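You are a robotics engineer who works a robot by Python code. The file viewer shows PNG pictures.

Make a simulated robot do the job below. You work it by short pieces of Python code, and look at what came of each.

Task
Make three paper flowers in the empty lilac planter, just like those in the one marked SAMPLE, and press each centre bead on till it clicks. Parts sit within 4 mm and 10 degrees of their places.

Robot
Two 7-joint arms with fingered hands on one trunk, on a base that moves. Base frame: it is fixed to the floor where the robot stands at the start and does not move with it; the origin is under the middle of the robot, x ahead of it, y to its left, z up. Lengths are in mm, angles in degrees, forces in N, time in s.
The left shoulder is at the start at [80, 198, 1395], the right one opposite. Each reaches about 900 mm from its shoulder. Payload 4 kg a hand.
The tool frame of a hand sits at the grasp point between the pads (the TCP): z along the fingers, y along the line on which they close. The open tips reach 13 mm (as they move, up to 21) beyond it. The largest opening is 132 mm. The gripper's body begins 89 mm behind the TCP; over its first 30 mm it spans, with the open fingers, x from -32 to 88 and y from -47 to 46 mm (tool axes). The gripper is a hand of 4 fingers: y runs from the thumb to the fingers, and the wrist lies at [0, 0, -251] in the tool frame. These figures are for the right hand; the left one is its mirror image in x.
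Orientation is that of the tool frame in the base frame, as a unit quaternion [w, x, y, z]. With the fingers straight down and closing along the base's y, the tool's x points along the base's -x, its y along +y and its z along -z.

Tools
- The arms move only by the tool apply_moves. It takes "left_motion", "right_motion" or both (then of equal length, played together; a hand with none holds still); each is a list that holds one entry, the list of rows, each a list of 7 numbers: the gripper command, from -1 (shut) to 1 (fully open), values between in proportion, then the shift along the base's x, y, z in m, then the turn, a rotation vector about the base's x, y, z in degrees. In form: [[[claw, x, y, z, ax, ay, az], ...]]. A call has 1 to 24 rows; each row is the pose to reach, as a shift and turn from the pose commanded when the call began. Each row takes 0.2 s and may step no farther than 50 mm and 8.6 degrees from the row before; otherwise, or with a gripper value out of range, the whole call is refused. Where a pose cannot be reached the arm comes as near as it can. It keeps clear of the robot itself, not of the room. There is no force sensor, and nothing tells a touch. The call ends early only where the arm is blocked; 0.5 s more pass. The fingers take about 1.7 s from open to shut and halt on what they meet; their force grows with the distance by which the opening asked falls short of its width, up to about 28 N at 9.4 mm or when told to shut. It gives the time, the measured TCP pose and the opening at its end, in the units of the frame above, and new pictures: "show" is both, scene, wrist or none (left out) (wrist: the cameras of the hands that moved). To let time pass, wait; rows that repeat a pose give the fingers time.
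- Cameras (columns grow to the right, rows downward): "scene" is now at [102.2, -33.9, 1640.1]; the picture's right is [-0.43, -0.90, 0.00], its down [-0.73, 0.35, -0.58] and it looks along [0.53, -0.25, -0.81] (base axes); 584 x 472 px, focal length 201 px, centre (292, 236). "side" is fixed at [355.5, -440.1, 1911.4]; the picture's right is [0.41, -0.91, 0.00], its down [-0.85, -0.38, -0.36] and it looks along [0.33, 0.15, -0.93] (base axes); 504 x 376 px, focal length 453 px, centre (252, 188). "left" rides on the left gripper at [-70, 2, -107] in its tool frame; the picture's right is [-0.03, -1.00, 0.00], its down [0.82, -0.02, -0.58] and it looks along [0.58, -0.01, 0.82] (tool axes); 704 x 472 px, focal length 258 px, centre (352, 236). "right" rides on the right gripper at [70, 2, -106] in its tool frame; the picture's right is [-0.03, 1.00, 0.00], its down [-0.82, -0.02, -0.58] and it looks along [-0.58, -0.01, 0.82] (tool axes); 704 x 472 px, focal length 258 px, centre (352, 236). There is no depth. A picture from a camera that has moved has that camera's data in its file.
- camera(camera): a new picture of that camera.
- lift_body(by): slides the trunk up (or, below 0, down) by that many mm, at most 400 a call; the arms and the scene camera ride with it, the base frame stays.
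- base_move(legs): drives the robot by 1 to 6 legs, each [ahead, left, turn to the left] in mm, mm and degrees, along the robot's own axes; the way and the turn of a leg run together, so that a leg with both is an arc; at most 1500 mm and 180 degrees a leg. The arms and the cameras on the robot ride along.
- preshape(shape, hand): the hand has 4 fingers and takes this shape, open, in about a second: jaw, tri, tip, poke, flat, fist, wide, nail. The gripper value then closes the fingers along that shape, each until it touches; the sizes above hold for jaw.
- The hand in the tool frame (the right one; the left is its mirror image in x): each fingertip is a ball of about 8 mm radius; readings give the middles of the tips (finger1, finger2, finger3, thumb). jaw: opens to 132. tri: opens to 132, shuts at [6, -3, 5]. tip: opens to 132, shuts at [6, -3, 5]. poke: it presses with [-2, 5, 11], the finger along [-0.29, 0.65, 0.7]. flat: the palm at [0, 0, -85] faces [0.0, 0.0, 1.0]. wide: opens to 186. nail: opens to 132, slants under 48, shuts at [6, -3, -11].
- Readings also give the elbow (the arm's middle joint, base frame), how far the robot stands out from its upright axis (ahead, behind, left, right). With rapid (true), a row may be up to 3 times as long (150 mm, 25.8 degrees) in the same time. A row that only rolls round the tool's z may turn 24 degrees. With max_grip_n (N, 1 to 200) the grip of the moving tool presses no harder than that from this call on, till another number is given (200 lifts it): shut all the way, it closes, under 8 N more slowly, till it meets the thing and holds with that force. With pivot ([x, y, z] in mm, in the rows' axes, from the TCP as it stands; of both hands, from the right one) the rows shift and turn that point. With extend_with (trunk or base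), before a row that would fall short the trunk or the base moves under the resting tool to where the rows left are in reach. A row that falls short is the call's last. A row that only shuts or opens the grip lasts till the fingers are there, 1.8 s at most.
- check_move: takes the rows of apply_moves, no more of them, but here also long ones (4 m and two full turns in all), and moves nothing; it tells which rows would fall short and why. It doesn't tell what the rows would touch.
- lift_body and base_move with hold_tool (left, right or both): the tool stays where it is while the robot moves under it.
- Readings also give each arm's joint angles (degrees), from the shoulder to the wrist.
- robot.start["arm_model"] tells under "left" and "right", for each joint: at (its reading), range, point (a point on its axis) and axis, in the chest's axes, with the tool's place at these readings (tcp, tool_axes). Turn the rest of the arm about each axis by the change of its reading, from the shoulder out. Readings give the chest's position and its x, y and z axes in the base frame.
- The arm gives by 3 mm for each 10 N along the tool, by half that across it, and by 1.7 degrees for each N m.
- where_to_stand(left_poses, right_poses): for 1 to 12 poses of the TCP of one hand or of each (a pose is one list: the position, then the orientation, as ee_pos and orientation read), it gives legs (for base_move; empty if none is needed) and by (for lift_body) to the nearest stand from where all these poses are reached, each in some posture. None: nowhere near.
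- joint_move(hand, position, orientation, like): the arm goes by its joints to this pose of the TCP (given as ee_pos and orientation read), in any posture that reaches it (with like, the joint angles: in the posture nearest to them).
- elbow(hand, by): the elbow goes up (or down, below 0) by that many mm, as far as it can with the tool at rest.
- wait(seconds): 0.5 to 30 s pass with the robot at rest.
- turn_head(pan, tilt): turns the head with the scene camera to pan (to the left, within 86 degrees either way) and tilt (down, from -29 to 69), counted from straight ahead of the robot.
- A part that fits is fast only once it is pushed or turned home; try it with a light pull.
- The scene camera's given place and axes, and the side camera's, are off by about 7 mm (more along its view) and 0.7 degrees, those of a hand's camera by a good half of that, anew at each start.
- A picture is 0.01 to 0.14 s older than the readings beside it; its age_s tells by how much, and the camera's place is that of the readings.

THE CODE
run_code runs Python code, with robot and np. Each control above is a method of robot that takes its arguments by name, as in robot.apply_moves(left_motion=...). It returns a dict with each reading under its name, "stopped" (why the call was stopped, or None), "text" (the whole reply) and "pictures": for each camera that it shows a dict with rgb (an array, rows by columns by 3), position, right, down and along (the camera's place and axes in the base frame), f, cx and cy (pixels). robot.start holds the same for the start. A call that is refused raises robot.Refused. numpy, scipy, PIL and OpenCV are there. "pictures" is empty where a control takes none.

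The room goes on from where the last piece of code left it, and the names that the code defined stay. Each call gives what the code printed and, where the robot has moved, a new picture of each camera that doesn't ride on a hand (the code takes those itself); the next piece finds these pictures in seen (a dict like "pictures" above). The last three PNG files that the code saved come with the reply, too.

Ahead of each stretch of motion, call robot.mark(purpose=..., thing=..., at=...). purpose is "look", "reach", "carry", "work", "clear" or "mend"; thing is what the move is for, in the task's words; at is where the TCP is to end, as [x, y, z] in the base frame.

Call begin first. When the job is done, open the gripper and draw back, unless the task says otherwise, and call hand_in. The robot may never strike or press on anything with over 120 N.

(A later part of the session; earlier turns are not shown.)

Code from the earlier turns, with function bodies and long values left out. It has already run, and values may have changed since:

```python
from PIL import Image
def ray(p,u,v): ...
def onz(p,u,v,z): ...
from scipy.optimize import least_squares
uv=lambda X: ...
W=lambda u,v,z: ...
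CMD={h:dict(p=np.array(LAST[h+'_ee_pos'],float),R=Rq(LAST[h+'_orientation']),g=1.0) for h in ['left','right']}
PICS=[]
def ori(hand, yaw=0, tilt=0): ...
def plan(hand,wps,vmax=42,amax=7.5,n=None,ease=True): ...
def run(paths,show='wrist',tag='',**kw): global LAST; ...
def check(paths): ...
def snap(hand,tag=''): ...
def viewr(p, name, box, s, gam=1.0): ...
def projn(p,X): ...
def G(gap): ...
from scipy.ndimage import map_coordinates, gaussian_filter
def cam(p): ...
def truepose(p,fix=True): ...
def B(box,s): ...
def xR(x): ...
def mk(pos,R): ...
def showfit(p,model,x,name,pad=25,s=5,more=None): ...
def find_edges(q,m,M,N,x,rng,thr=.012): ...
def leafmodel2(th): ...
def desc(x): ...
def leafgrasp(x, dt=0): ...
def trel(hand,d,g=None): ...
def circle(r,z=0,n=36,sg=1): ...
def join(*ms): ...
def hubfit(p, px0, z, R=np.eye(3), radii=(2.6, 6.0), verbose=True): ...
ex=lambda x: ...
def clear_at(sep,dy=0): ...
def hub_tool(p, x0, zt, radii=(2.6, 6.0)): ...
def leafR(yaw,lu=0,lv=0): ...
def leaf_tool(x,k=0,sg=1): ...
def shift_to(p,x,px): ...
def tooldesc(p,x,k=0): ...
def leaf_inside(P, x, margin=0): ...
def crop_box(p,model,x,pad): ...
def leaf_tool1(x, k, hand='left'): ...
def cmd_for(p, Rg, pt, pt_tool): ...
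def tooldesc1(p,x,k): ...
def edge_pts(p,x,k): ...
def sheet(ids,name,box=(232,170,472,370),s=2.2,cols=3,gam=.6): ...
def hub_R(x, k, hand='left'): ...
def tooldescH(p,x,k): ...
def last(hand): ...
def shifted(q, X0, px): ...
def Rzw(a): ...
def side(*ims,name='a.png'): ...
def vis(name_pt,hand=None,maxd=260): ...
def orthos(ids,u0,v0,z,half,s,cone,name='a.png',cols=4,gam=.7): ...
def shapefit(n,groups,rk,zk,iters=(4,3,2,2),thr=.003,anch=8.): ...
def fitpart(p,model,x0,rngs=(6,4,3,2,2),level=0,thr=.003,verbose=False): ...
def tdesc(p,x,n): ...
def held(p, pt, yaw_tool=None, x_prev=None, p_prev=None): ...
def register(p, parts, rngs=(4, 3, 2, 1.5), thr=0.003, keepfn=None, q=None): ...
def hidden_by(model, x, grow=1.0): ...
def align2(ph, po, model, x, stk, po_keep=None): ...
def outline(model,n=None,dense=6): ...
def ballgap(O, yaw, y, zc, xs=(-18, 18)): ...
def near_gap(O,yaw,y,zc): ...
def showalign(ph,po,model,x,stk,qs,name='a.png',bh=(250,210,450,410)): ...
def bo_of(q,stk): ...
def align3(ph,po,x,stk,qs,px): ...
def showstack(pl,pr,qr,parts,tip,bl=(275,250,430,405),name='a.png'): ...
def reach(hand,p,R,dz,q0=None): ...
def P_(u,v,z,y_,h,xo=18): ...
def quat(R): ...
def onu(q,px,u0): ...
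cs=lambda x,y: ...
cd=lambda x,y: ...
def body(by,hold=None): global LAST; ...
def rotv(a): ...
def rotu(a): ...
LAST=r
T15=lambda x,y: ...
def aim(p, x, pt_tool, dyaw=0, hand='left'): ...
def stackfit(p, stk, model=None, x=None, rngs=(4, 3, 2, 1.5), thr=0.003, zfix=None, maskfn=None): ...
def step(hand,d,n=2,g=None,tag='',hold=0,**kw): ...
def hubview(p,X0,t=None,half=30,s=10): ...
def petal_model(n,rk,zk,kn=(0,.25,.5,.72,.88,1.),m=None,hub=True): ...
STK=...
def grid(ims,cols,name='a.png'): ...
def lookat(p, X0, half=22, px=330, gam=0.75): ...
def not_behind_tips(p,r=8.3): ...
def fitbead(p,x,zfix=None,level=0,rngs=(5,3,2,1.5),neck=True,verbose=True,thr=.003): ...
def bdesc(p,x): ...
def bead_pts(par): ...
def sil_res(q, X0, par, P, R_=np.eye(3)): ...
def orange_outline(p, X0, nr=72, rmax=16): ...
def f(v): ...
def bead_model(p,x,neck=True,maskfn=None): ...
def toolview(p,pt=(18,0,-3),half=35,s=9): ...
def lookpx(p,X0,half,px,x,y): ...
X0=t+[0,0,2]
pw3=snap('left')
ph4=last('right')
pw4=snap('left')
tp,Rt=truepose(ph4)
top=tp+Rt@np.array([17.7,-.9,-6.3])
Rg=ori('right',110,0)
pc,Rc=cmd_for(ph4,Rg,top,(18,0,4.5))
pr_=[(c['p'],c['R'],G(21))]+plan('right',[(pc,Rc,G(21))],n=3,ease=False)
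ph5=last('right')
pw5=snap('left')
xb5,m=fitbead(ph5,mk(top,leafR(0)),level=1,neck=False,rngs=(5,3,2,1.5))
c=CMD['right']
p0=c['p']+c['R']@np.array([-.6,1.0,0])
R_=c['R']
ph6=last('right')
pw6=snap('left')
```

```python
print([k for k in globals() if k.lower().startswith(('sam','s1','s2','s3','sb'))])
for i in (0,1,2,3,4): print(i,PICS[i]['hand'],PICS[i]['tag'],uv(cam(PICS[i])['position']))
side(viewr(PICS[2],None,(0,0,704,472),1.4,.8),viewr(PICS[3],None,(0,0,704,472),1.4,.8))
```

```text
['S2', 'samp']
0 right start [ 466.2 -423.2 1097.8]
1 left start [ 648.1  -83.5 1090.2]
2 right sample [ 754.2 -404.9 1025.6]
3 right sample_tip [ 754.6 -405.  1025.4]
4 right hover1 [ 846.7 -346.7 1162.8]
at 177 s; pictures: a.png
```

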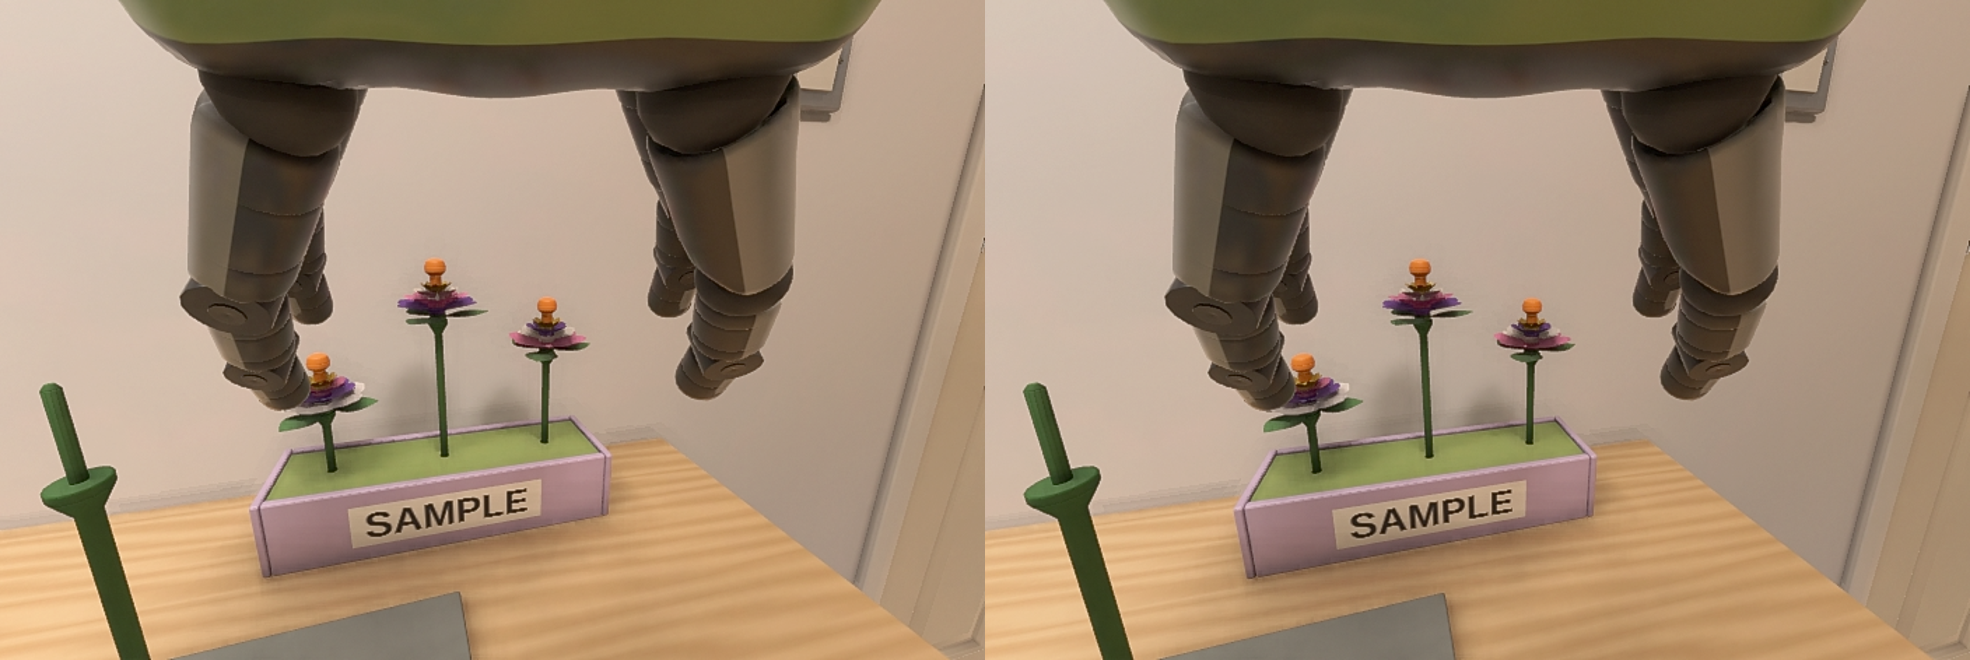

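```python
q2=cam(PICS[2])
def rp(x,y,s=1.4): return (704-x/s,472-y/s)
SB=[]
for (bx,by),(tx,ty) in [((331,470),(318,362)),((444,455),(434,267)),((545,441),(547,306))]:
    base=onz(q2,*rp(bx,by),876.7);o,d=ray(q2,*rp(tx,ty));k=np.linalg.norm((base-o)[:2])/np.linalg.norm(d[:2]);SB.append(o+d*k);print(uv(base),uv(SB[-1]))
mine=xb5[:3]-[0,0,6.2]
ims=[lookat(PICS[2],b_-[0,0,14],33,495) for b_ in SB]+[lookat(pw5,mine-[0,0,14],33,495)]
ims+=[lookat(PICS[3],b_-[0,0,14],33,495) for b_ in SB]+[lookat(pw6,mine-[0,0,14],33,495)]
grid(ims,4)
```

```text
[ 993.5 -345.4  876.7] [ 993.7 -346.3  954.4]
[ 991.8 -422.6  876.7] [ 991.8 -422.6 1012.1]
[ 990.9 -500.6  876.7] [ 991.  -500.2  982.6]
at 177 s; pictures: a.png
```

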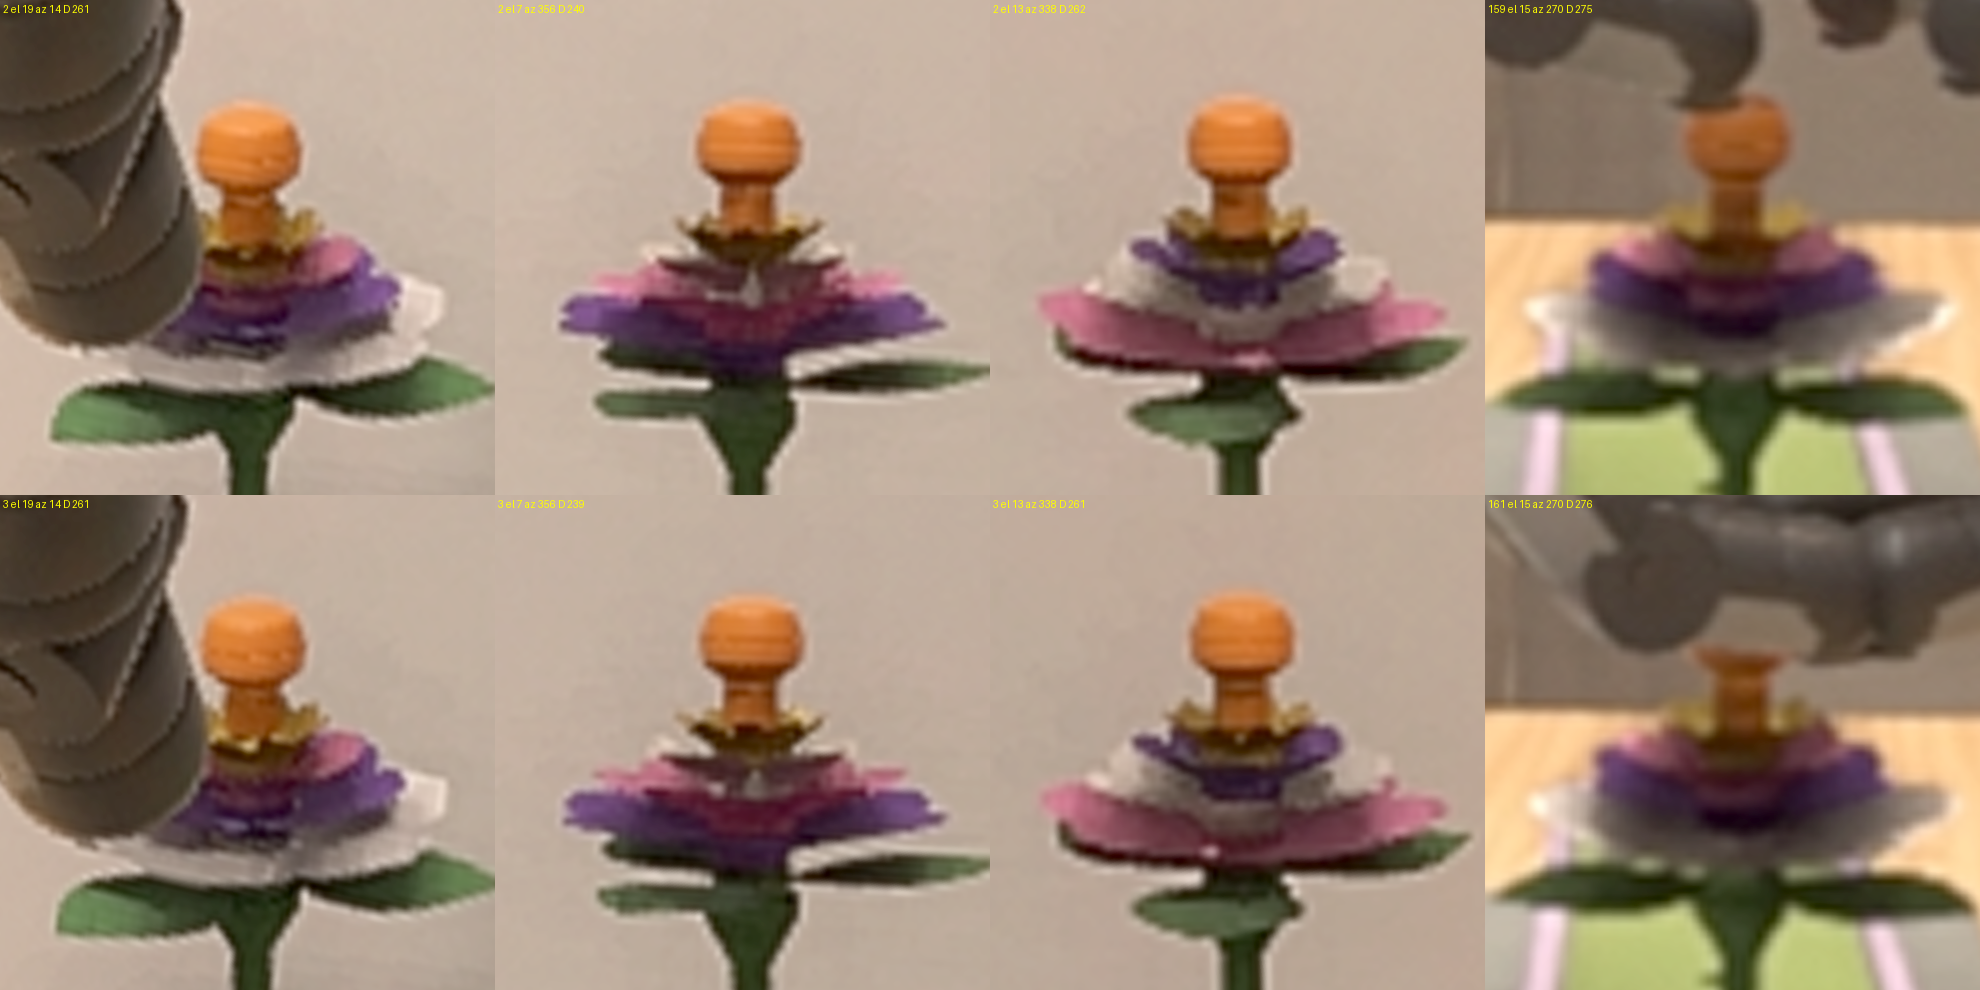

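```python
c=CMD['right'];R_=c['R'];pp=c['p'].copy()
robot.mark(purpose='work',thing='orange centre bead: light pull to check the click',at=[float(a) for a in pp+[0,0,4]])
run({'right':[(pp+[0,0,5],R_,-1),(pp+[0,0,10],R_,-1),(pp+[0,0,10],R_,G(17)),(pp+[0,0,5],R_,G(17)),(pp+[0,0,1],R_,G(17))]},tag='b1 regrip')
p=last('right');xb6,m=fitbead(p,xb5,level=2,neck=False,rngs=(5,3,2,1.5));print(bdesc(p,xb6))
pw7=snap('left')
side(showfit(p,m,xb6,None,pad=25,s=7),lookat(pw7,X0,22,630))
```

```text
right t 178.9 uvz [ 649.2 -130.7  955.4] err [ 1.  -2.4  2.7] rot [0.17, 0.17, -0.08] gap 16.0 q [-26.4, -3.0, 39.8, 77.4, 117.1, 151.4, -55.9] chest 1394.7
fit n [75] med 0.2 hub [ 655.7 -146.2  965. ] lean u,v [-1.2, 5.9] yaw 0.0
top in tool [17.21, -0.57, -8.94] tilt x,y [-6.1, -0.8] neck end [ 656.1 -148.   948.1]
at 179 s; pictures: scene, side, a.png
```

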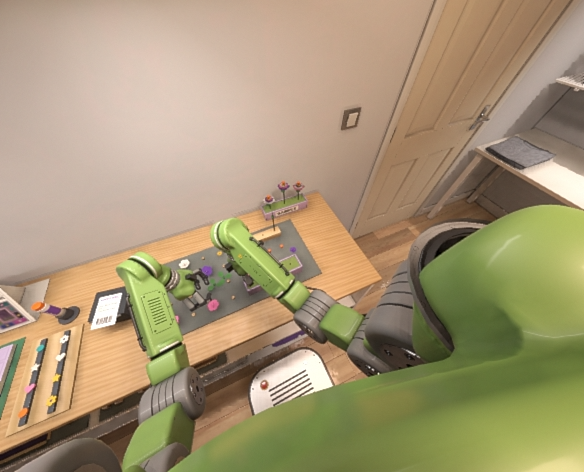

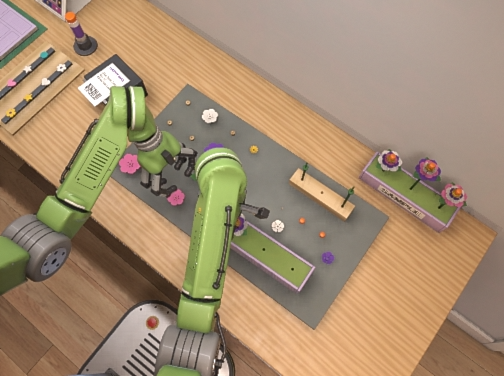

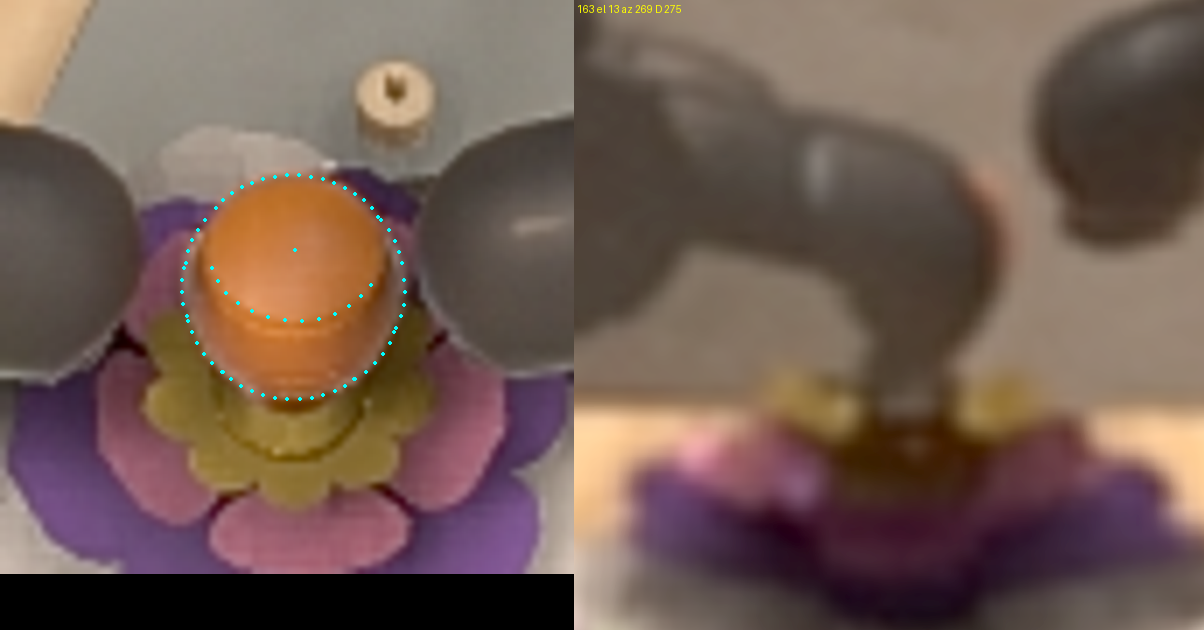

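```python
c=CMD['right'];R_=c['R'];p0=c['p']+R_@np.array([-.5,-.6,-.8])
run({'right':[(p0,R_,c['g'])]+[(p0,R_,-1)]*4},tag='b1 pinch',max_grip_n=2)
pa=last('right');pwa=snap('left')
run({'right':[(p0+[0,0,1.8],R_,-1),(p0+[0,0,3.5],R_,-1)]},tag='b1 pull')
pb_=last('right');pwb=snap('left');print(pa['tips'].tolist(),pb_['tips'].tolist())
grid([toolview(pa,half=50,s=6),toolview(pb_,half=50,s=6),lookat(pwa,X0-[0,0,28],50,600),lookat(pwb,X0-[0,0,28],50,600)],2)
```

```text
right t 180.6 uvz [ 649.6 -128.7  957.2] err [ 1.  -1.1  3.7] rot [0.17, 0.17, -0.08] gap 3.3 q [-26.5, -2.8, 40.1, 77.1, 116.9, 151.7, -56.0] chest 1394.7
right t 181.5 uvz [ 649.6 -127.5  958.9] err [1.1 0.1 1.9] rot [0.25, 0.09, -0.08] gap 2.2 q [-26.6, -3.1, 41.0, 76.9, 116.2, 152.5, -56.7] chest 1394.7
[[17.6, 12.2, -11.2], [-17.8, 6.7, -10.8], [-17.6, -6.3, -10.2], [18.2, -12.1, -11.0]] [[18.4, 9.4, -12.1], [-18.7, 5.2, -11.6], [-17.8, -5.7, -10.2], [18.3, -9.9, -11.4]]
at 182 s; pictures: scene, side, a.png
```

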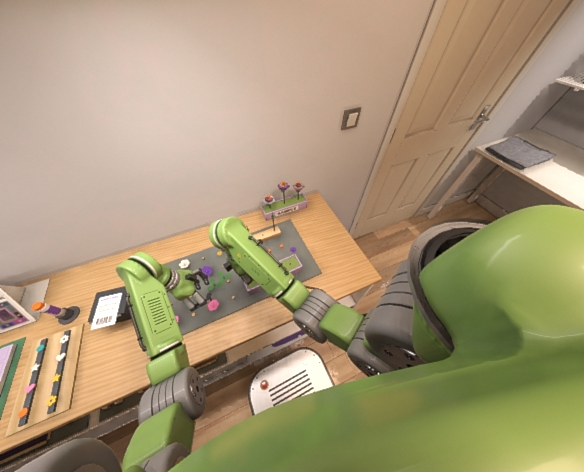

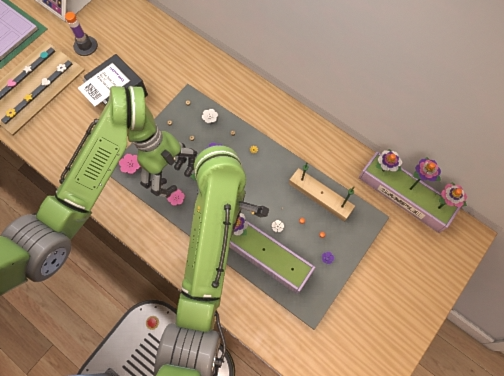

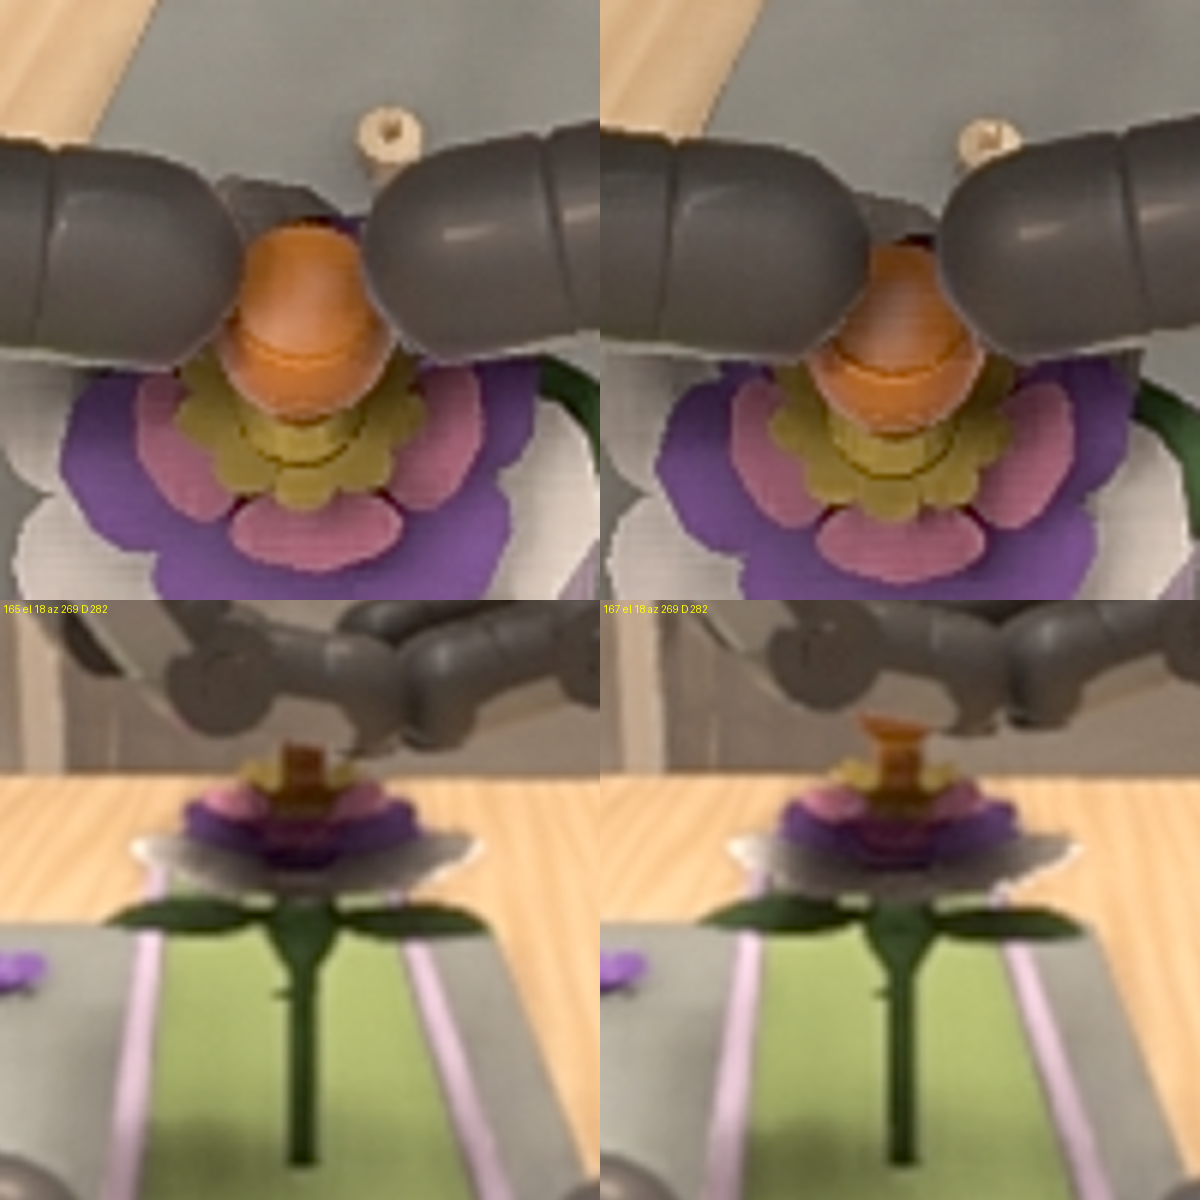

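```python
am=robot.start['arm_model']['right'];print({k:(v if k not in('joints',) else [j['range'] for j in v]) for k,v in am.items()} if isinstance(am,dict) else am)
print(LAST['chest position'],LAST['trunk travel left (down, up)'])
H2=W(658.5,-225.8,0);H3=W(661.4,-306.3,0)
def tcp_for(hand,X0,yaw,pt,tilt=0):
    R_=ori(hand,yaw,tilt);return X0-R_@np.array(pt,float),R_
for dz in (0,33):
  for nm,X0_ in [('Mstem',W(866.5,-194.3,934.5)),('h3 hi',H3+[0,0,990]),('h3 lo',H3+[0,0,953]),('h2 hi',H2+[0,0,1020]),('h2 lo',H2+[0,0,983])]:
    print(dz,nm,'R',[(yw,)+tuple([a if i==0 else a[5] for i,a in enumerate(reach('right',*tcp_for('right',X0_,yw,(18,0,-5)),dz))]) for yw in (40,90,140,180)],'L',[(yw,)+tuple([a if i==0 else a[5] for i,a in enumerate(reach('left',*tcp_for('left',X0_,yw,(-18,0,-5)),dz))]) for yw in (180,220,270)])
```

```text
{'at': [22.34, -41.64, 67.46, 90.77, 110.85, 158.44, -1.49], 'range': [[-107.0, 107.0], [-66.0, 124.0], [-26.0, 95.0], [2.0, 147.0], [-164.0, 164.0], [-164.0, 164.0], [-172.0, 172.0]], 'point': [[78.3, -196.8, 100.4], [78.4, -196.8, 0.3], [-24.6, -154.5, -125.3], [73.2, -194.7, -260.7], [168.8, -234.0, -249.1], [340.3, -304.5, -156.0], [340.5, -304.5, -226.0]], 'axis': [[0.0011, -0.0005, -1.0], [-0.3801, -0.9249, 0.0], [-0.3801, -0.9249, 0.0], [-0.3801, -0.9249, 0.0], [0.8266, -0.3397, 0.4487], [0.8664, -0.0229, -0.4988], [0.0016, -0.0005, -1.0]], 'slides': [False, False, False, False, False, False, False], 'tcp': [340.7, -304.6, -407.3], 'tool_axes': [[-1.0, 0.0001, -0.0016], [0.0001, 1.0, -0.0005], [0.0016, -0.0005, -1.0]]}
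[166.9, -163.0, 1394.7] [-802.0, 38.0]
0 Mstem R [(40, 3.4, 92.0), (90, 0.0, 102.0), (140, 0.0, 109.0), (180, 0.0, 111.0)] L [(180, 14.1, 89.0), (220, 19.6, 87.0), (270, 29.0, 85.0)]
0 h3 hi R [(40, 0.0, 164.0), (90, 0.0, 160.0), (140, 0.0, 152.0), (180, 0.0, 147.0)] L [(180, 0.0, 136.0), (220, 0.0, 136.0), (270, 0.0, 134.0)]
0 h3 lo R [(40, 0.0, 157.0), (90, 0.0, 152.0), (140, 0.0, 147.0), (180, 0.0, 142.0)] L [(180, 0.0, 128.0), (220, 0.0, 127.0), (270, 0.0, 125.0)]
0 h2 hi R [(40, 0.0, 164.0), (90, 0.0, 164.0), (140, 0.0, 157.0), (180, 0.0, 151.0)] L [(180, 0.0, 146.0), (220, 0.0, 150.0), (270, 0.0, 154.0)]
0 h2 lo R [(40, 0.0, 164.0), (90, 0.0, 160.0), (140, 0.0, 153.0), (180, 0.0, 147.0)] L [(180, 0.0, 141.0), (220, 0.0, 143.0), (270, 0.0, 145.0)]
33 Mstem R [(40, 11.1, 86.0), (90, 3.7, 87.0), (140, 0.0, 99.0), (180, 0.0, 102.0)] L [(180, 21.7, 83.0), (220, 27.2, 82.0), (270, 36.7, 79.0)]
33 h3 hi R [(40, 0.0, 159.0), (90, 0.0, 153.0), (140, 0.0, 147.0), (180, 0.0, 143.0)] L [(180, 0.0, 129.0), (220, 0.0, 128.0), (270, 0.0, 126.0)]
33 h3 lo R [(40, 0.0, 144.0), (90, 0.0, 143.0), (140, 0.0, 140.0), (180, 0.0, 137.0)] L [(180, 0.0, 121.0), (220, 0.0, 119.0), (270, 0.0, 117.0)]
33 h2 hi R [(40, 0.0, 164.0), (90, 0.0, 161.0), (140, 0.0, 153.0), (180, 0.0, 148.0)] L [(180, 0.0, 142.0), (220, 0.0, 144.0), (270, 0.0, 146.0)]
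33 h2 lo R [(40, 0.0, 156.0), (90, 0.0, 152.0), (140, 0.0, 147.0), (180, 0.0, 143.0)] L [(180, 0.0, 135.0), (220, 0.0, 136.0), (270, 0.0, 136.0)]
at 182 s; pictures: none, as the robot has not moved
```

```python
c=CMD['right'];R_=c['R'];p0=c['p']
Rg=ori('right',140,0)
pc,Rc=cmd_for(pb_,Rg,W(866.5,-194.3,934.5),(18,0,12))
pr_=[(p0,R_,G(23))]+plan('right',[(p0+[0,0,18],R_,G(23)),(W(760,-156,984),ori('right',126,0),G(23)),(pc+[0,0,30],Rc,G(23)),(pc,Rc,G(23))],vmax=34)
r=check({'right':pr_+[(pc-[0,0,17],Rc,G(23))]})
if 'every row is in reach' in r['text']:
    robot.mark(purpose='reach',thing='medium stem in the rack',at=[float(a) for a in pc-[0,0,17]])
    run({'right':pr_},tag='M hover',max_grip_n=200)
    p=last('right');pw=snap('left')
    side(hubview(p,W(866.5,-194.3,934.5),None,55,8),lookat(pw,W(656,-146,935),45,600))
```

```text
11 rows: every row is in reach
right fingertips at the last pose, as now bent (base frame): [[794.0, -391.0, 940.0], [773.0, -361.0, 939.0], [784.0, -353.0, 939.0], [806.0, -383.0, 940.0]]
right t 185.1 uvz [ 850.6 -184.8  944.4] err [-0.7 -0.8  1.3] rot [0.34, 0.43, -0.19] gap 22.3 q [-12.6, 44.9, 13.4, 34.3, 142.9, 113.3, -73.9] chest 1396.7
at 185 s; pictures: scene, side, a.png
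```

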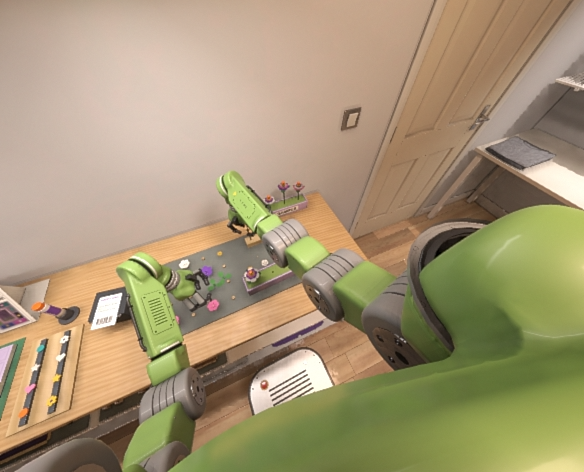

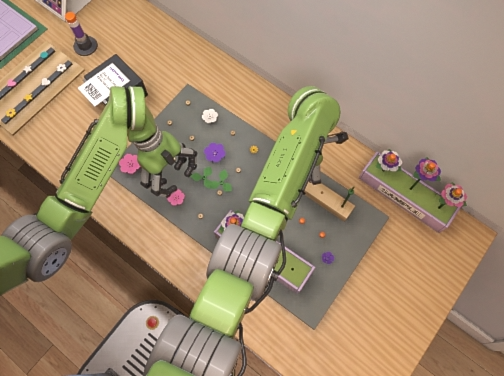

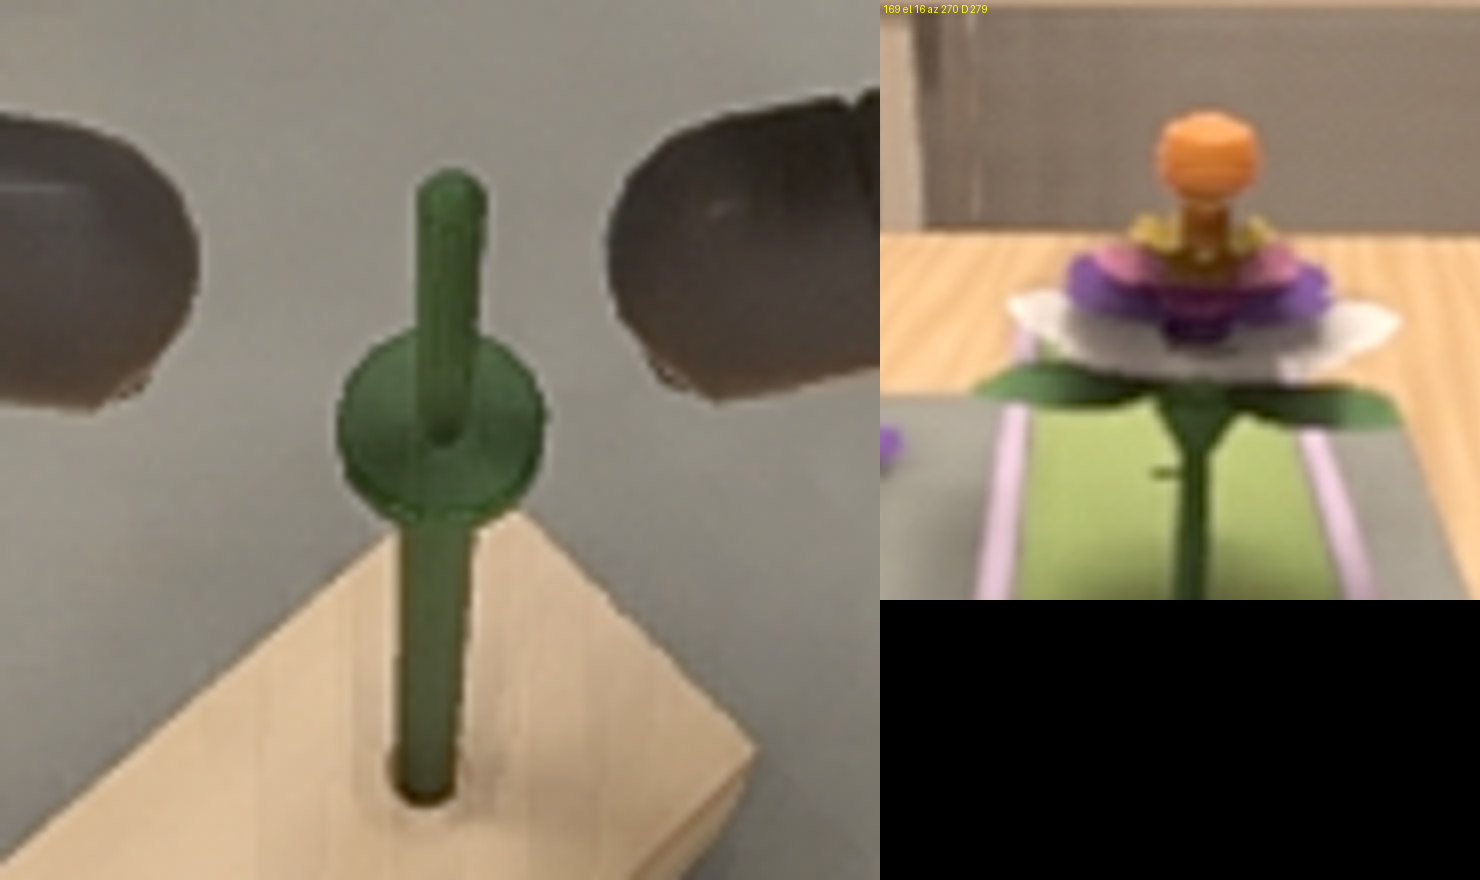

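```python
pM=p
Xc=W(656,-146,920)
grid([lookat(a,Xc,55,620) for a in (pw5,pw6,pwa,pwb,pw)],3)
```

```text
at 185 s; pictures: a.png
```

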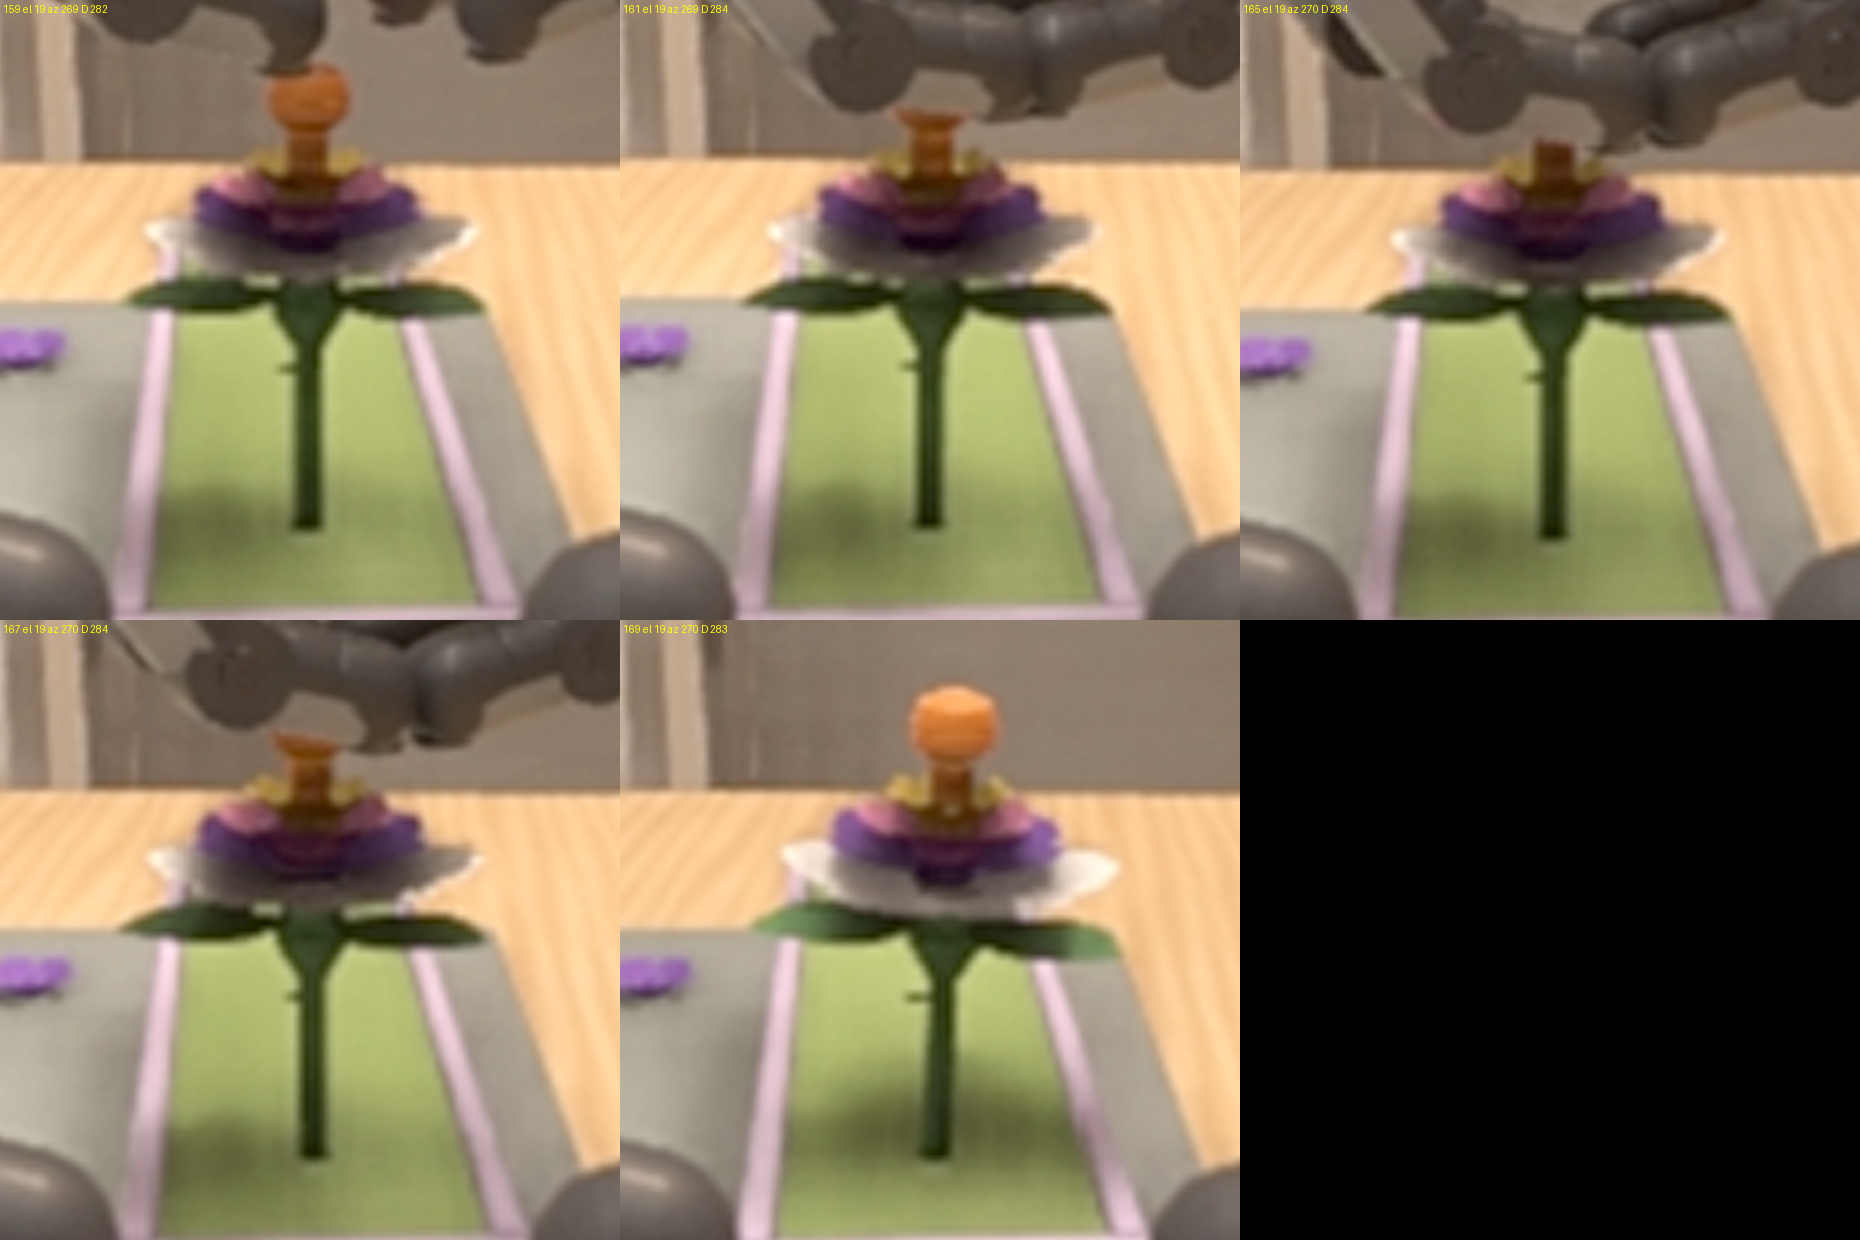

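```python
a1=snap('left');a2=snap('left');print(LAST['time_s'],a1.get('age_s'),pw.get('age_s'))
sv=robot.camera(camera='side');print(sv['text'][:200])
ps=sv['pictures']['side']
c=projn(ps,W(656,-146,940));im=Image.fromarray(ps['rgb']).crop((int(c[0])-35,int(c[1])-35,int(c[0])+35,int(c[1])+35)).resize((620,620),Image.BICUBIC)
grid([lookat(a,Xc,55,620) for a in (a1,a2)]+[im],3)
```

```text
185.1 0.034 0.034
taken
at 185 s; pictures: a.png
```

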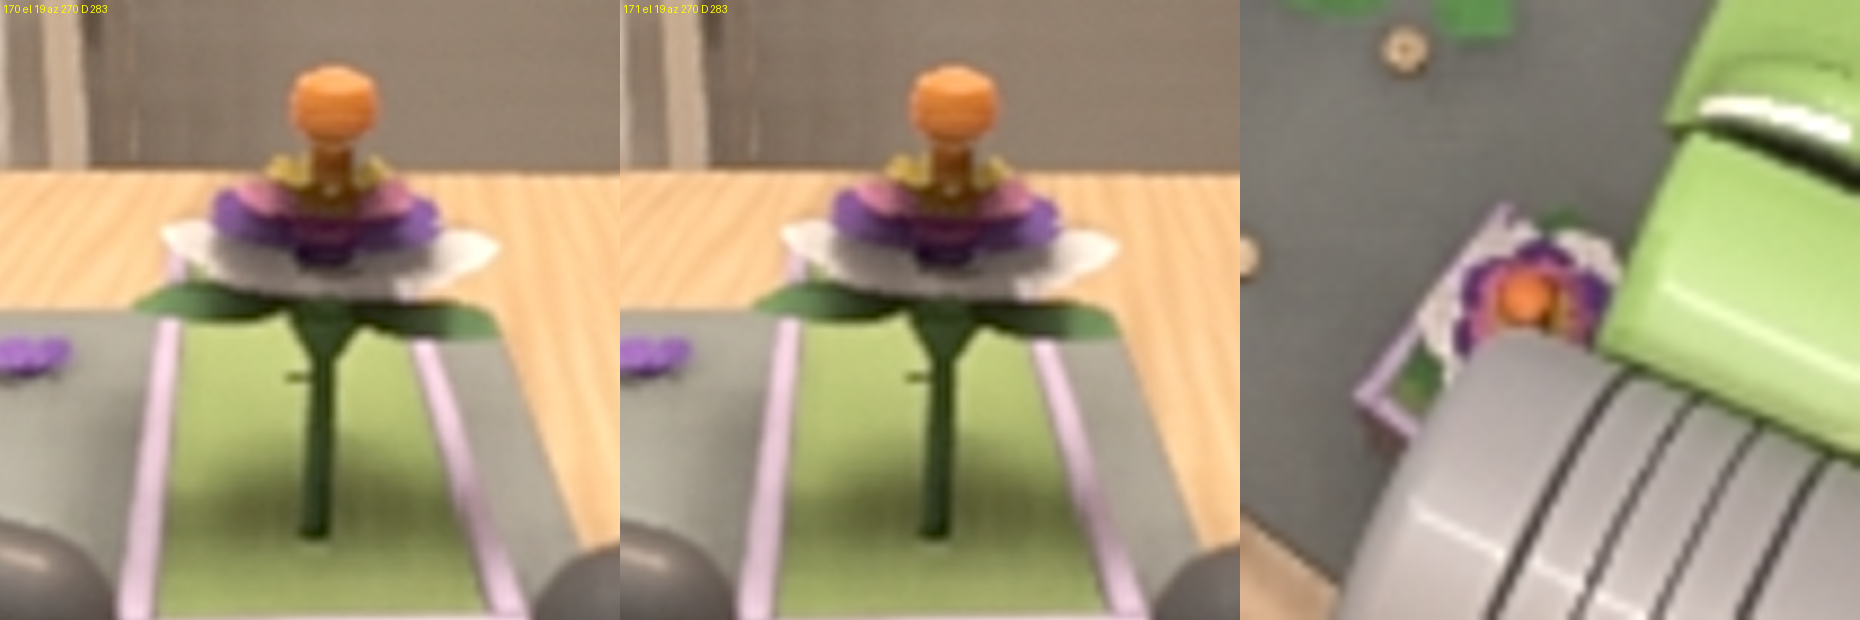

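```python
def stem_model(p,x,zs,bottom=None,pin=True,RC=6.5):
    q=cam(p);Rm=xR(x);o=Rm.T@(q['position']-x[:3]);h=np.array([o[0],o[1],0]);h/=np.linalg.norm(h);s=np.cross([0,0,1.],h)
    M=[];N=[]
    for z_,r_ in [(z_,2.5) for z_ in zs]+([(z_,1.85) for z_ in np.arange(6,25,2.)] if pin else []):
        for sg in(1,-1): M.append(sg*r_*s+[0,0,z_]);N.append(sg*s)
    Mc,Nc=circle(RC,0,40);k=(np.abs(Mc@s)>3)|((Mc@h>0)&(np.abs(Mc@s)>3));Mc=Mc+np.outer(np.where(Mc@h>0,-1.,0),[0,0,1.])
    M=np.vstack([M,Mc[k]]);N=np.vstack([N,Nc[k]])
    if bottom is not None:
        Mb,Nb=circle(2.5,bottom,16);k=Nb@h>.3;M=np.vstack([M,Mb[k]]);N=np.vstack([N,Nb[k]])
    k=not_behind_tips(p)(M@Rm.T+x[:3]);return M[k],N[k]
def fitstem(ps,x,zs,bottom=None,rngs=(5,3,2,1.5),zfix=None,lvl=0,pin=True):
    ps=ps if isinstance(ps,list) else [ps];x=np.array(x,float);R0_=xR(x)
    imgs=[gaussian_filter(p['rgb'].astype(float),(.5,.5,0))/255 for p in ps]
    for rng in rngs:
        ms=[stem_model(p,x,zs,bottom,pin) for p in ps];data=[find_edges(cam(p),im,*m,x,rng,.003) for p,im,m in zip(ps,imgs,ms)]
        def f(v):
            e=np.concatenate([((projn(cam(p),m[0]@xR(v).T+v[:3])-e_)*n).sum(1)[ok] for p,m,(ok,e_,n) in zip(ps,ms,data)])
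            e=np.sign(e)*np.sqrt(np.log1p((e/.5)**2))*.5
            return np.r_[e,10*(xR(v)[:,0]@R0_[:,1]),0 if zfix is None else 5*(v[2]-zfix),lvl*(xR(v)[:,2]-R0_[:,2])[:2]*57.3]
        s=least_squares(f,x);x=s.x
    tp,Rt=truepose(ps[0]);nz=Rt.T@xR(x)[:,2]
    print('stem',desc(x),'| tool',np.round(Rt.T@(x[:3]-tp),2).tolist(),'tilt',np.round(np.degrees(np.arcsin(nz[:2])),1).tolist(),'med',np.median(np.abs(s.fun)).round(2))
    return x,ms[0]
xs0=mk(W(866.5,-194.3,934.5),leafR(0))
xM,m=fitstem(pM,xs0,np.arange(-70,-26,3.),zfix=934.5,lvl=.5)
xM2,m2=fitstem(pM,xM,np.arange(-70,-26,3.),lvl=.5,rngs=(2,1.5))
hole=onz(cam(pM),*B((int(704-projn(cam(pM),W(866.5,-194.3,934.5))[0])-55,int(472-projn(cam(pM),W(866.5,-194.3,934.5))[1])-55),8)(424,772),858);print(uv(hole),uv(xM[:3]-76.5*xR(xM)[:,2]))
side(showfit(pM,m,xM,None,pad=12,s=8,more=[xM[:3]+24.6*xR(xM)[:,2]]),lookat(PICS[2],W(867,-314,975),25,700))
```

```text
stem hub [ 865.8 -194.   934.5] lean u,v [0.2, -0.4] yaw 0.0 | tool [18.61, -2.43, 10.65] tilt [0.2, 0.2] med 0.31
stem hub [ 868.  -196.2  942.1] lean u,v [0.4, -0.5] yaw 0.0 | tool [21.69, -2.13, 3.04] tilt [0.4, 0.3] med 0.23
[ 865.1 -193.4  858. ] [ 865.5 -193.5  858. ]
at 185 s; pictures: a.png
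```

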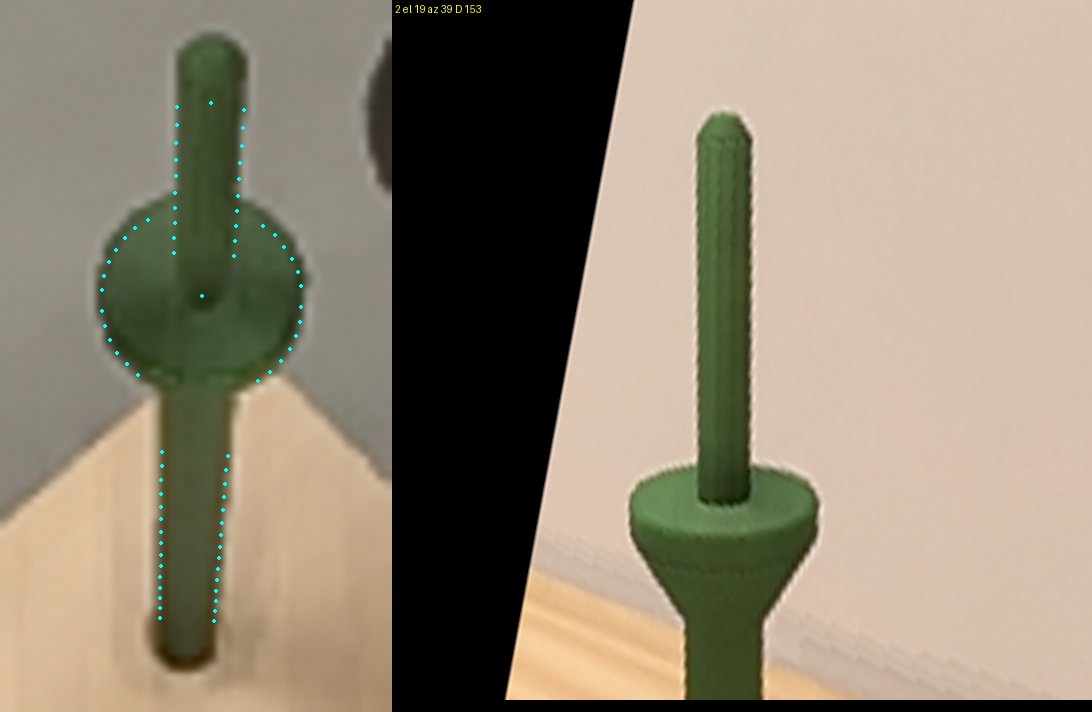

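```python
print([(a,PICS[a]['hand'][0],d,e) for a,d,e in vis(W(866,-194,934),maxd=330)])
ids=[a for a,d,e in sorted(vis(W(866,-194,934),maxd=330),key=lambda t_:abs(t_[2]))][:12]
grid([lookat(PICS[a],W(866,-194,940),30,330) for a in ids],6)
```

```text
[(4, 'r', 276, 56), (6, 'r', 150, 38), (7, 'r', 150, 38), (21, 'r', 297, 21), (26, 'r', 297, 21), (28, 'r', 297, 21), (31, 'r', 297, 21), (33, 'r', 296, 21), (36, 'r', 296, 21), (42, 'r', 296, 21), (49, 'r', 296, 21), (67, 'r', 299, 20), (70, 'r', 300, 21), (74, 'r', 299, 21), (76, 'r', 299, 21), (83, 'r', 299, 21), (85, 'r', 299, 20), (87, 'r', 299, 20), (90, 'r', 299, 20), (97, 'r', 299, 20), (99, 'r', 299, 20), (101, 'r', 299, 20), (104, 'r', 299, 20), (106, 'r', 299, 20), (114, 'r', 299, 20), (116, 'r', 299, 20), (118, 'r', 299, 20), (119, 'r', 271, 19), (120, 'l', 252, 59), (126, 'r', 300, 21), (129, 'r', 300, 21), (131, 'r', 300, 21), (133, 'r', 300, 21), (168, 'r', 136, 65)]
at 185 s; pictures: a.png
```

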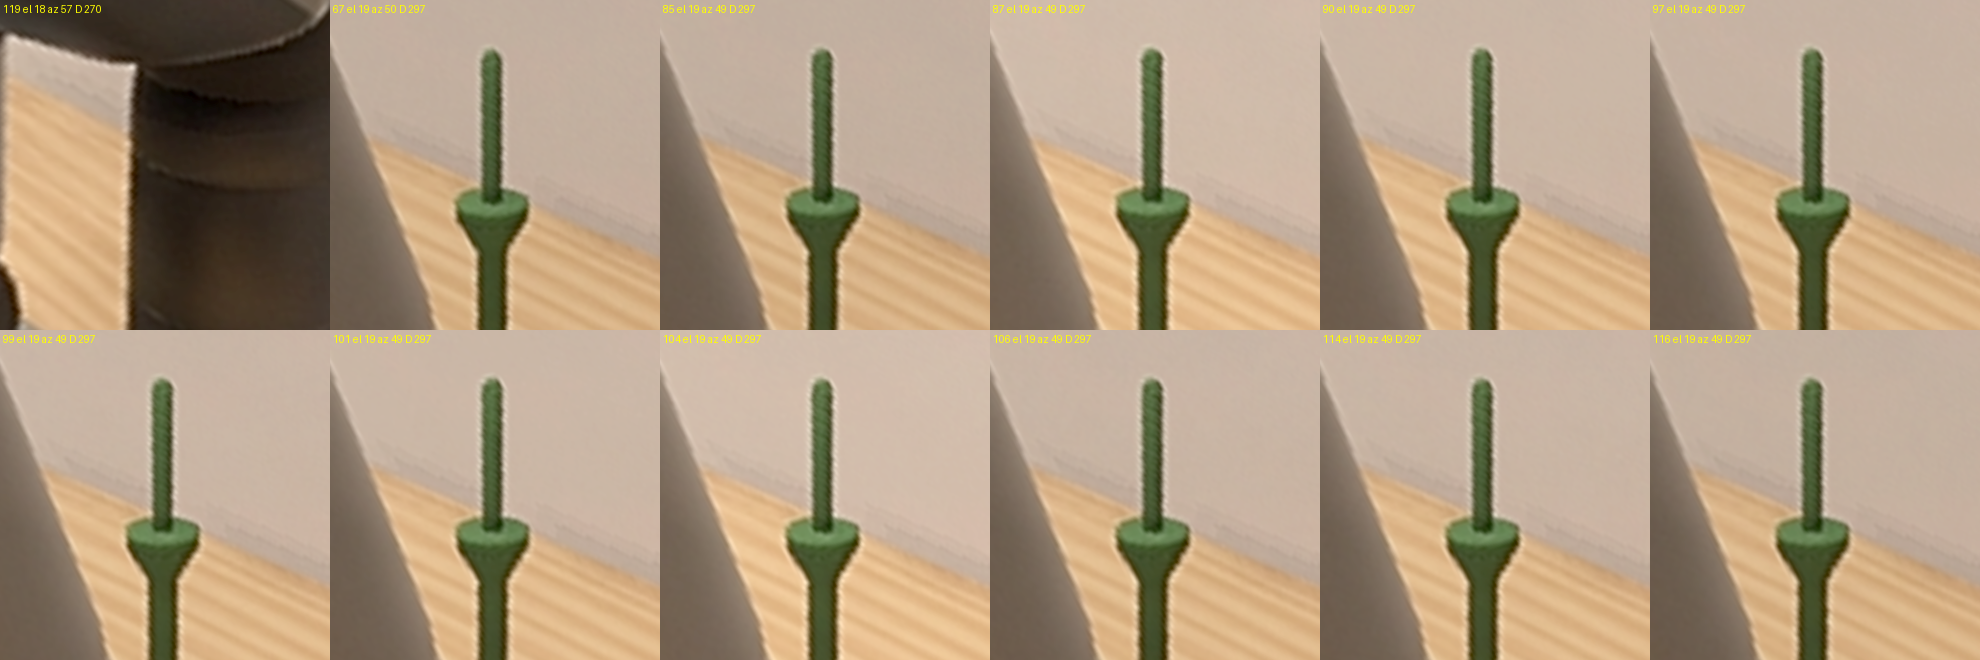

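```python
xM,m=fitstem(pM,xM,np.arange(-70,-26,3.),zfix=933.3,lvl=.5,rngs=(2,1.5))
pc,Rc=aim(pM,xM,(18.0,-.2,-5.6),hand='right')
run({'right':plan('right',[(pc+[0,0,7],Rc,G(20)),(pc,Rc,G(15))],n=3,ease=False)+[(pc,Rc,G(15))]},tag='M down')
p=last('right');xM1,m=fitstem(p,xM,np.arange(-70,-30,3.),zfix=933.3,lvl=.5);print(p['tips'].tolist())
side(showfit(p,m,xM1,None,pad=20,s=7),toolview(p))
```

```text
stem hub [ 865.6 -193.7  933.3] lean u,v [0.4, -0.6] yaw 0.0 | tool [18.21, -2.47, 11.85] tilt [0.5, 0.4] med 0.35
right t 186.3 uvz [ 854.4 -182.4  928.3] err [ 1.6 -0.   2.7] rot [0.24, 0.22, -0.19] gap 13.7 q [-12.7, 47.5, 9.4, 32.3, 145.5, 108.2, -71.2] chest 1396.7
stem hub [ 865.7 -195.9  933.3] lean u,v [0.0, -1.3] yaw 0.0 | tool [17.41, 1.63, -4.96] tilt [0.8, 1.0] med 0.25
[[18.1, 14.7, -11.5], [-18.2, 14.2, -11.7], [-18.2, -15.4, -10.3], [18.3, -14.7, -11.7]]
at 186 s; pictures: scene, side, a.png
```

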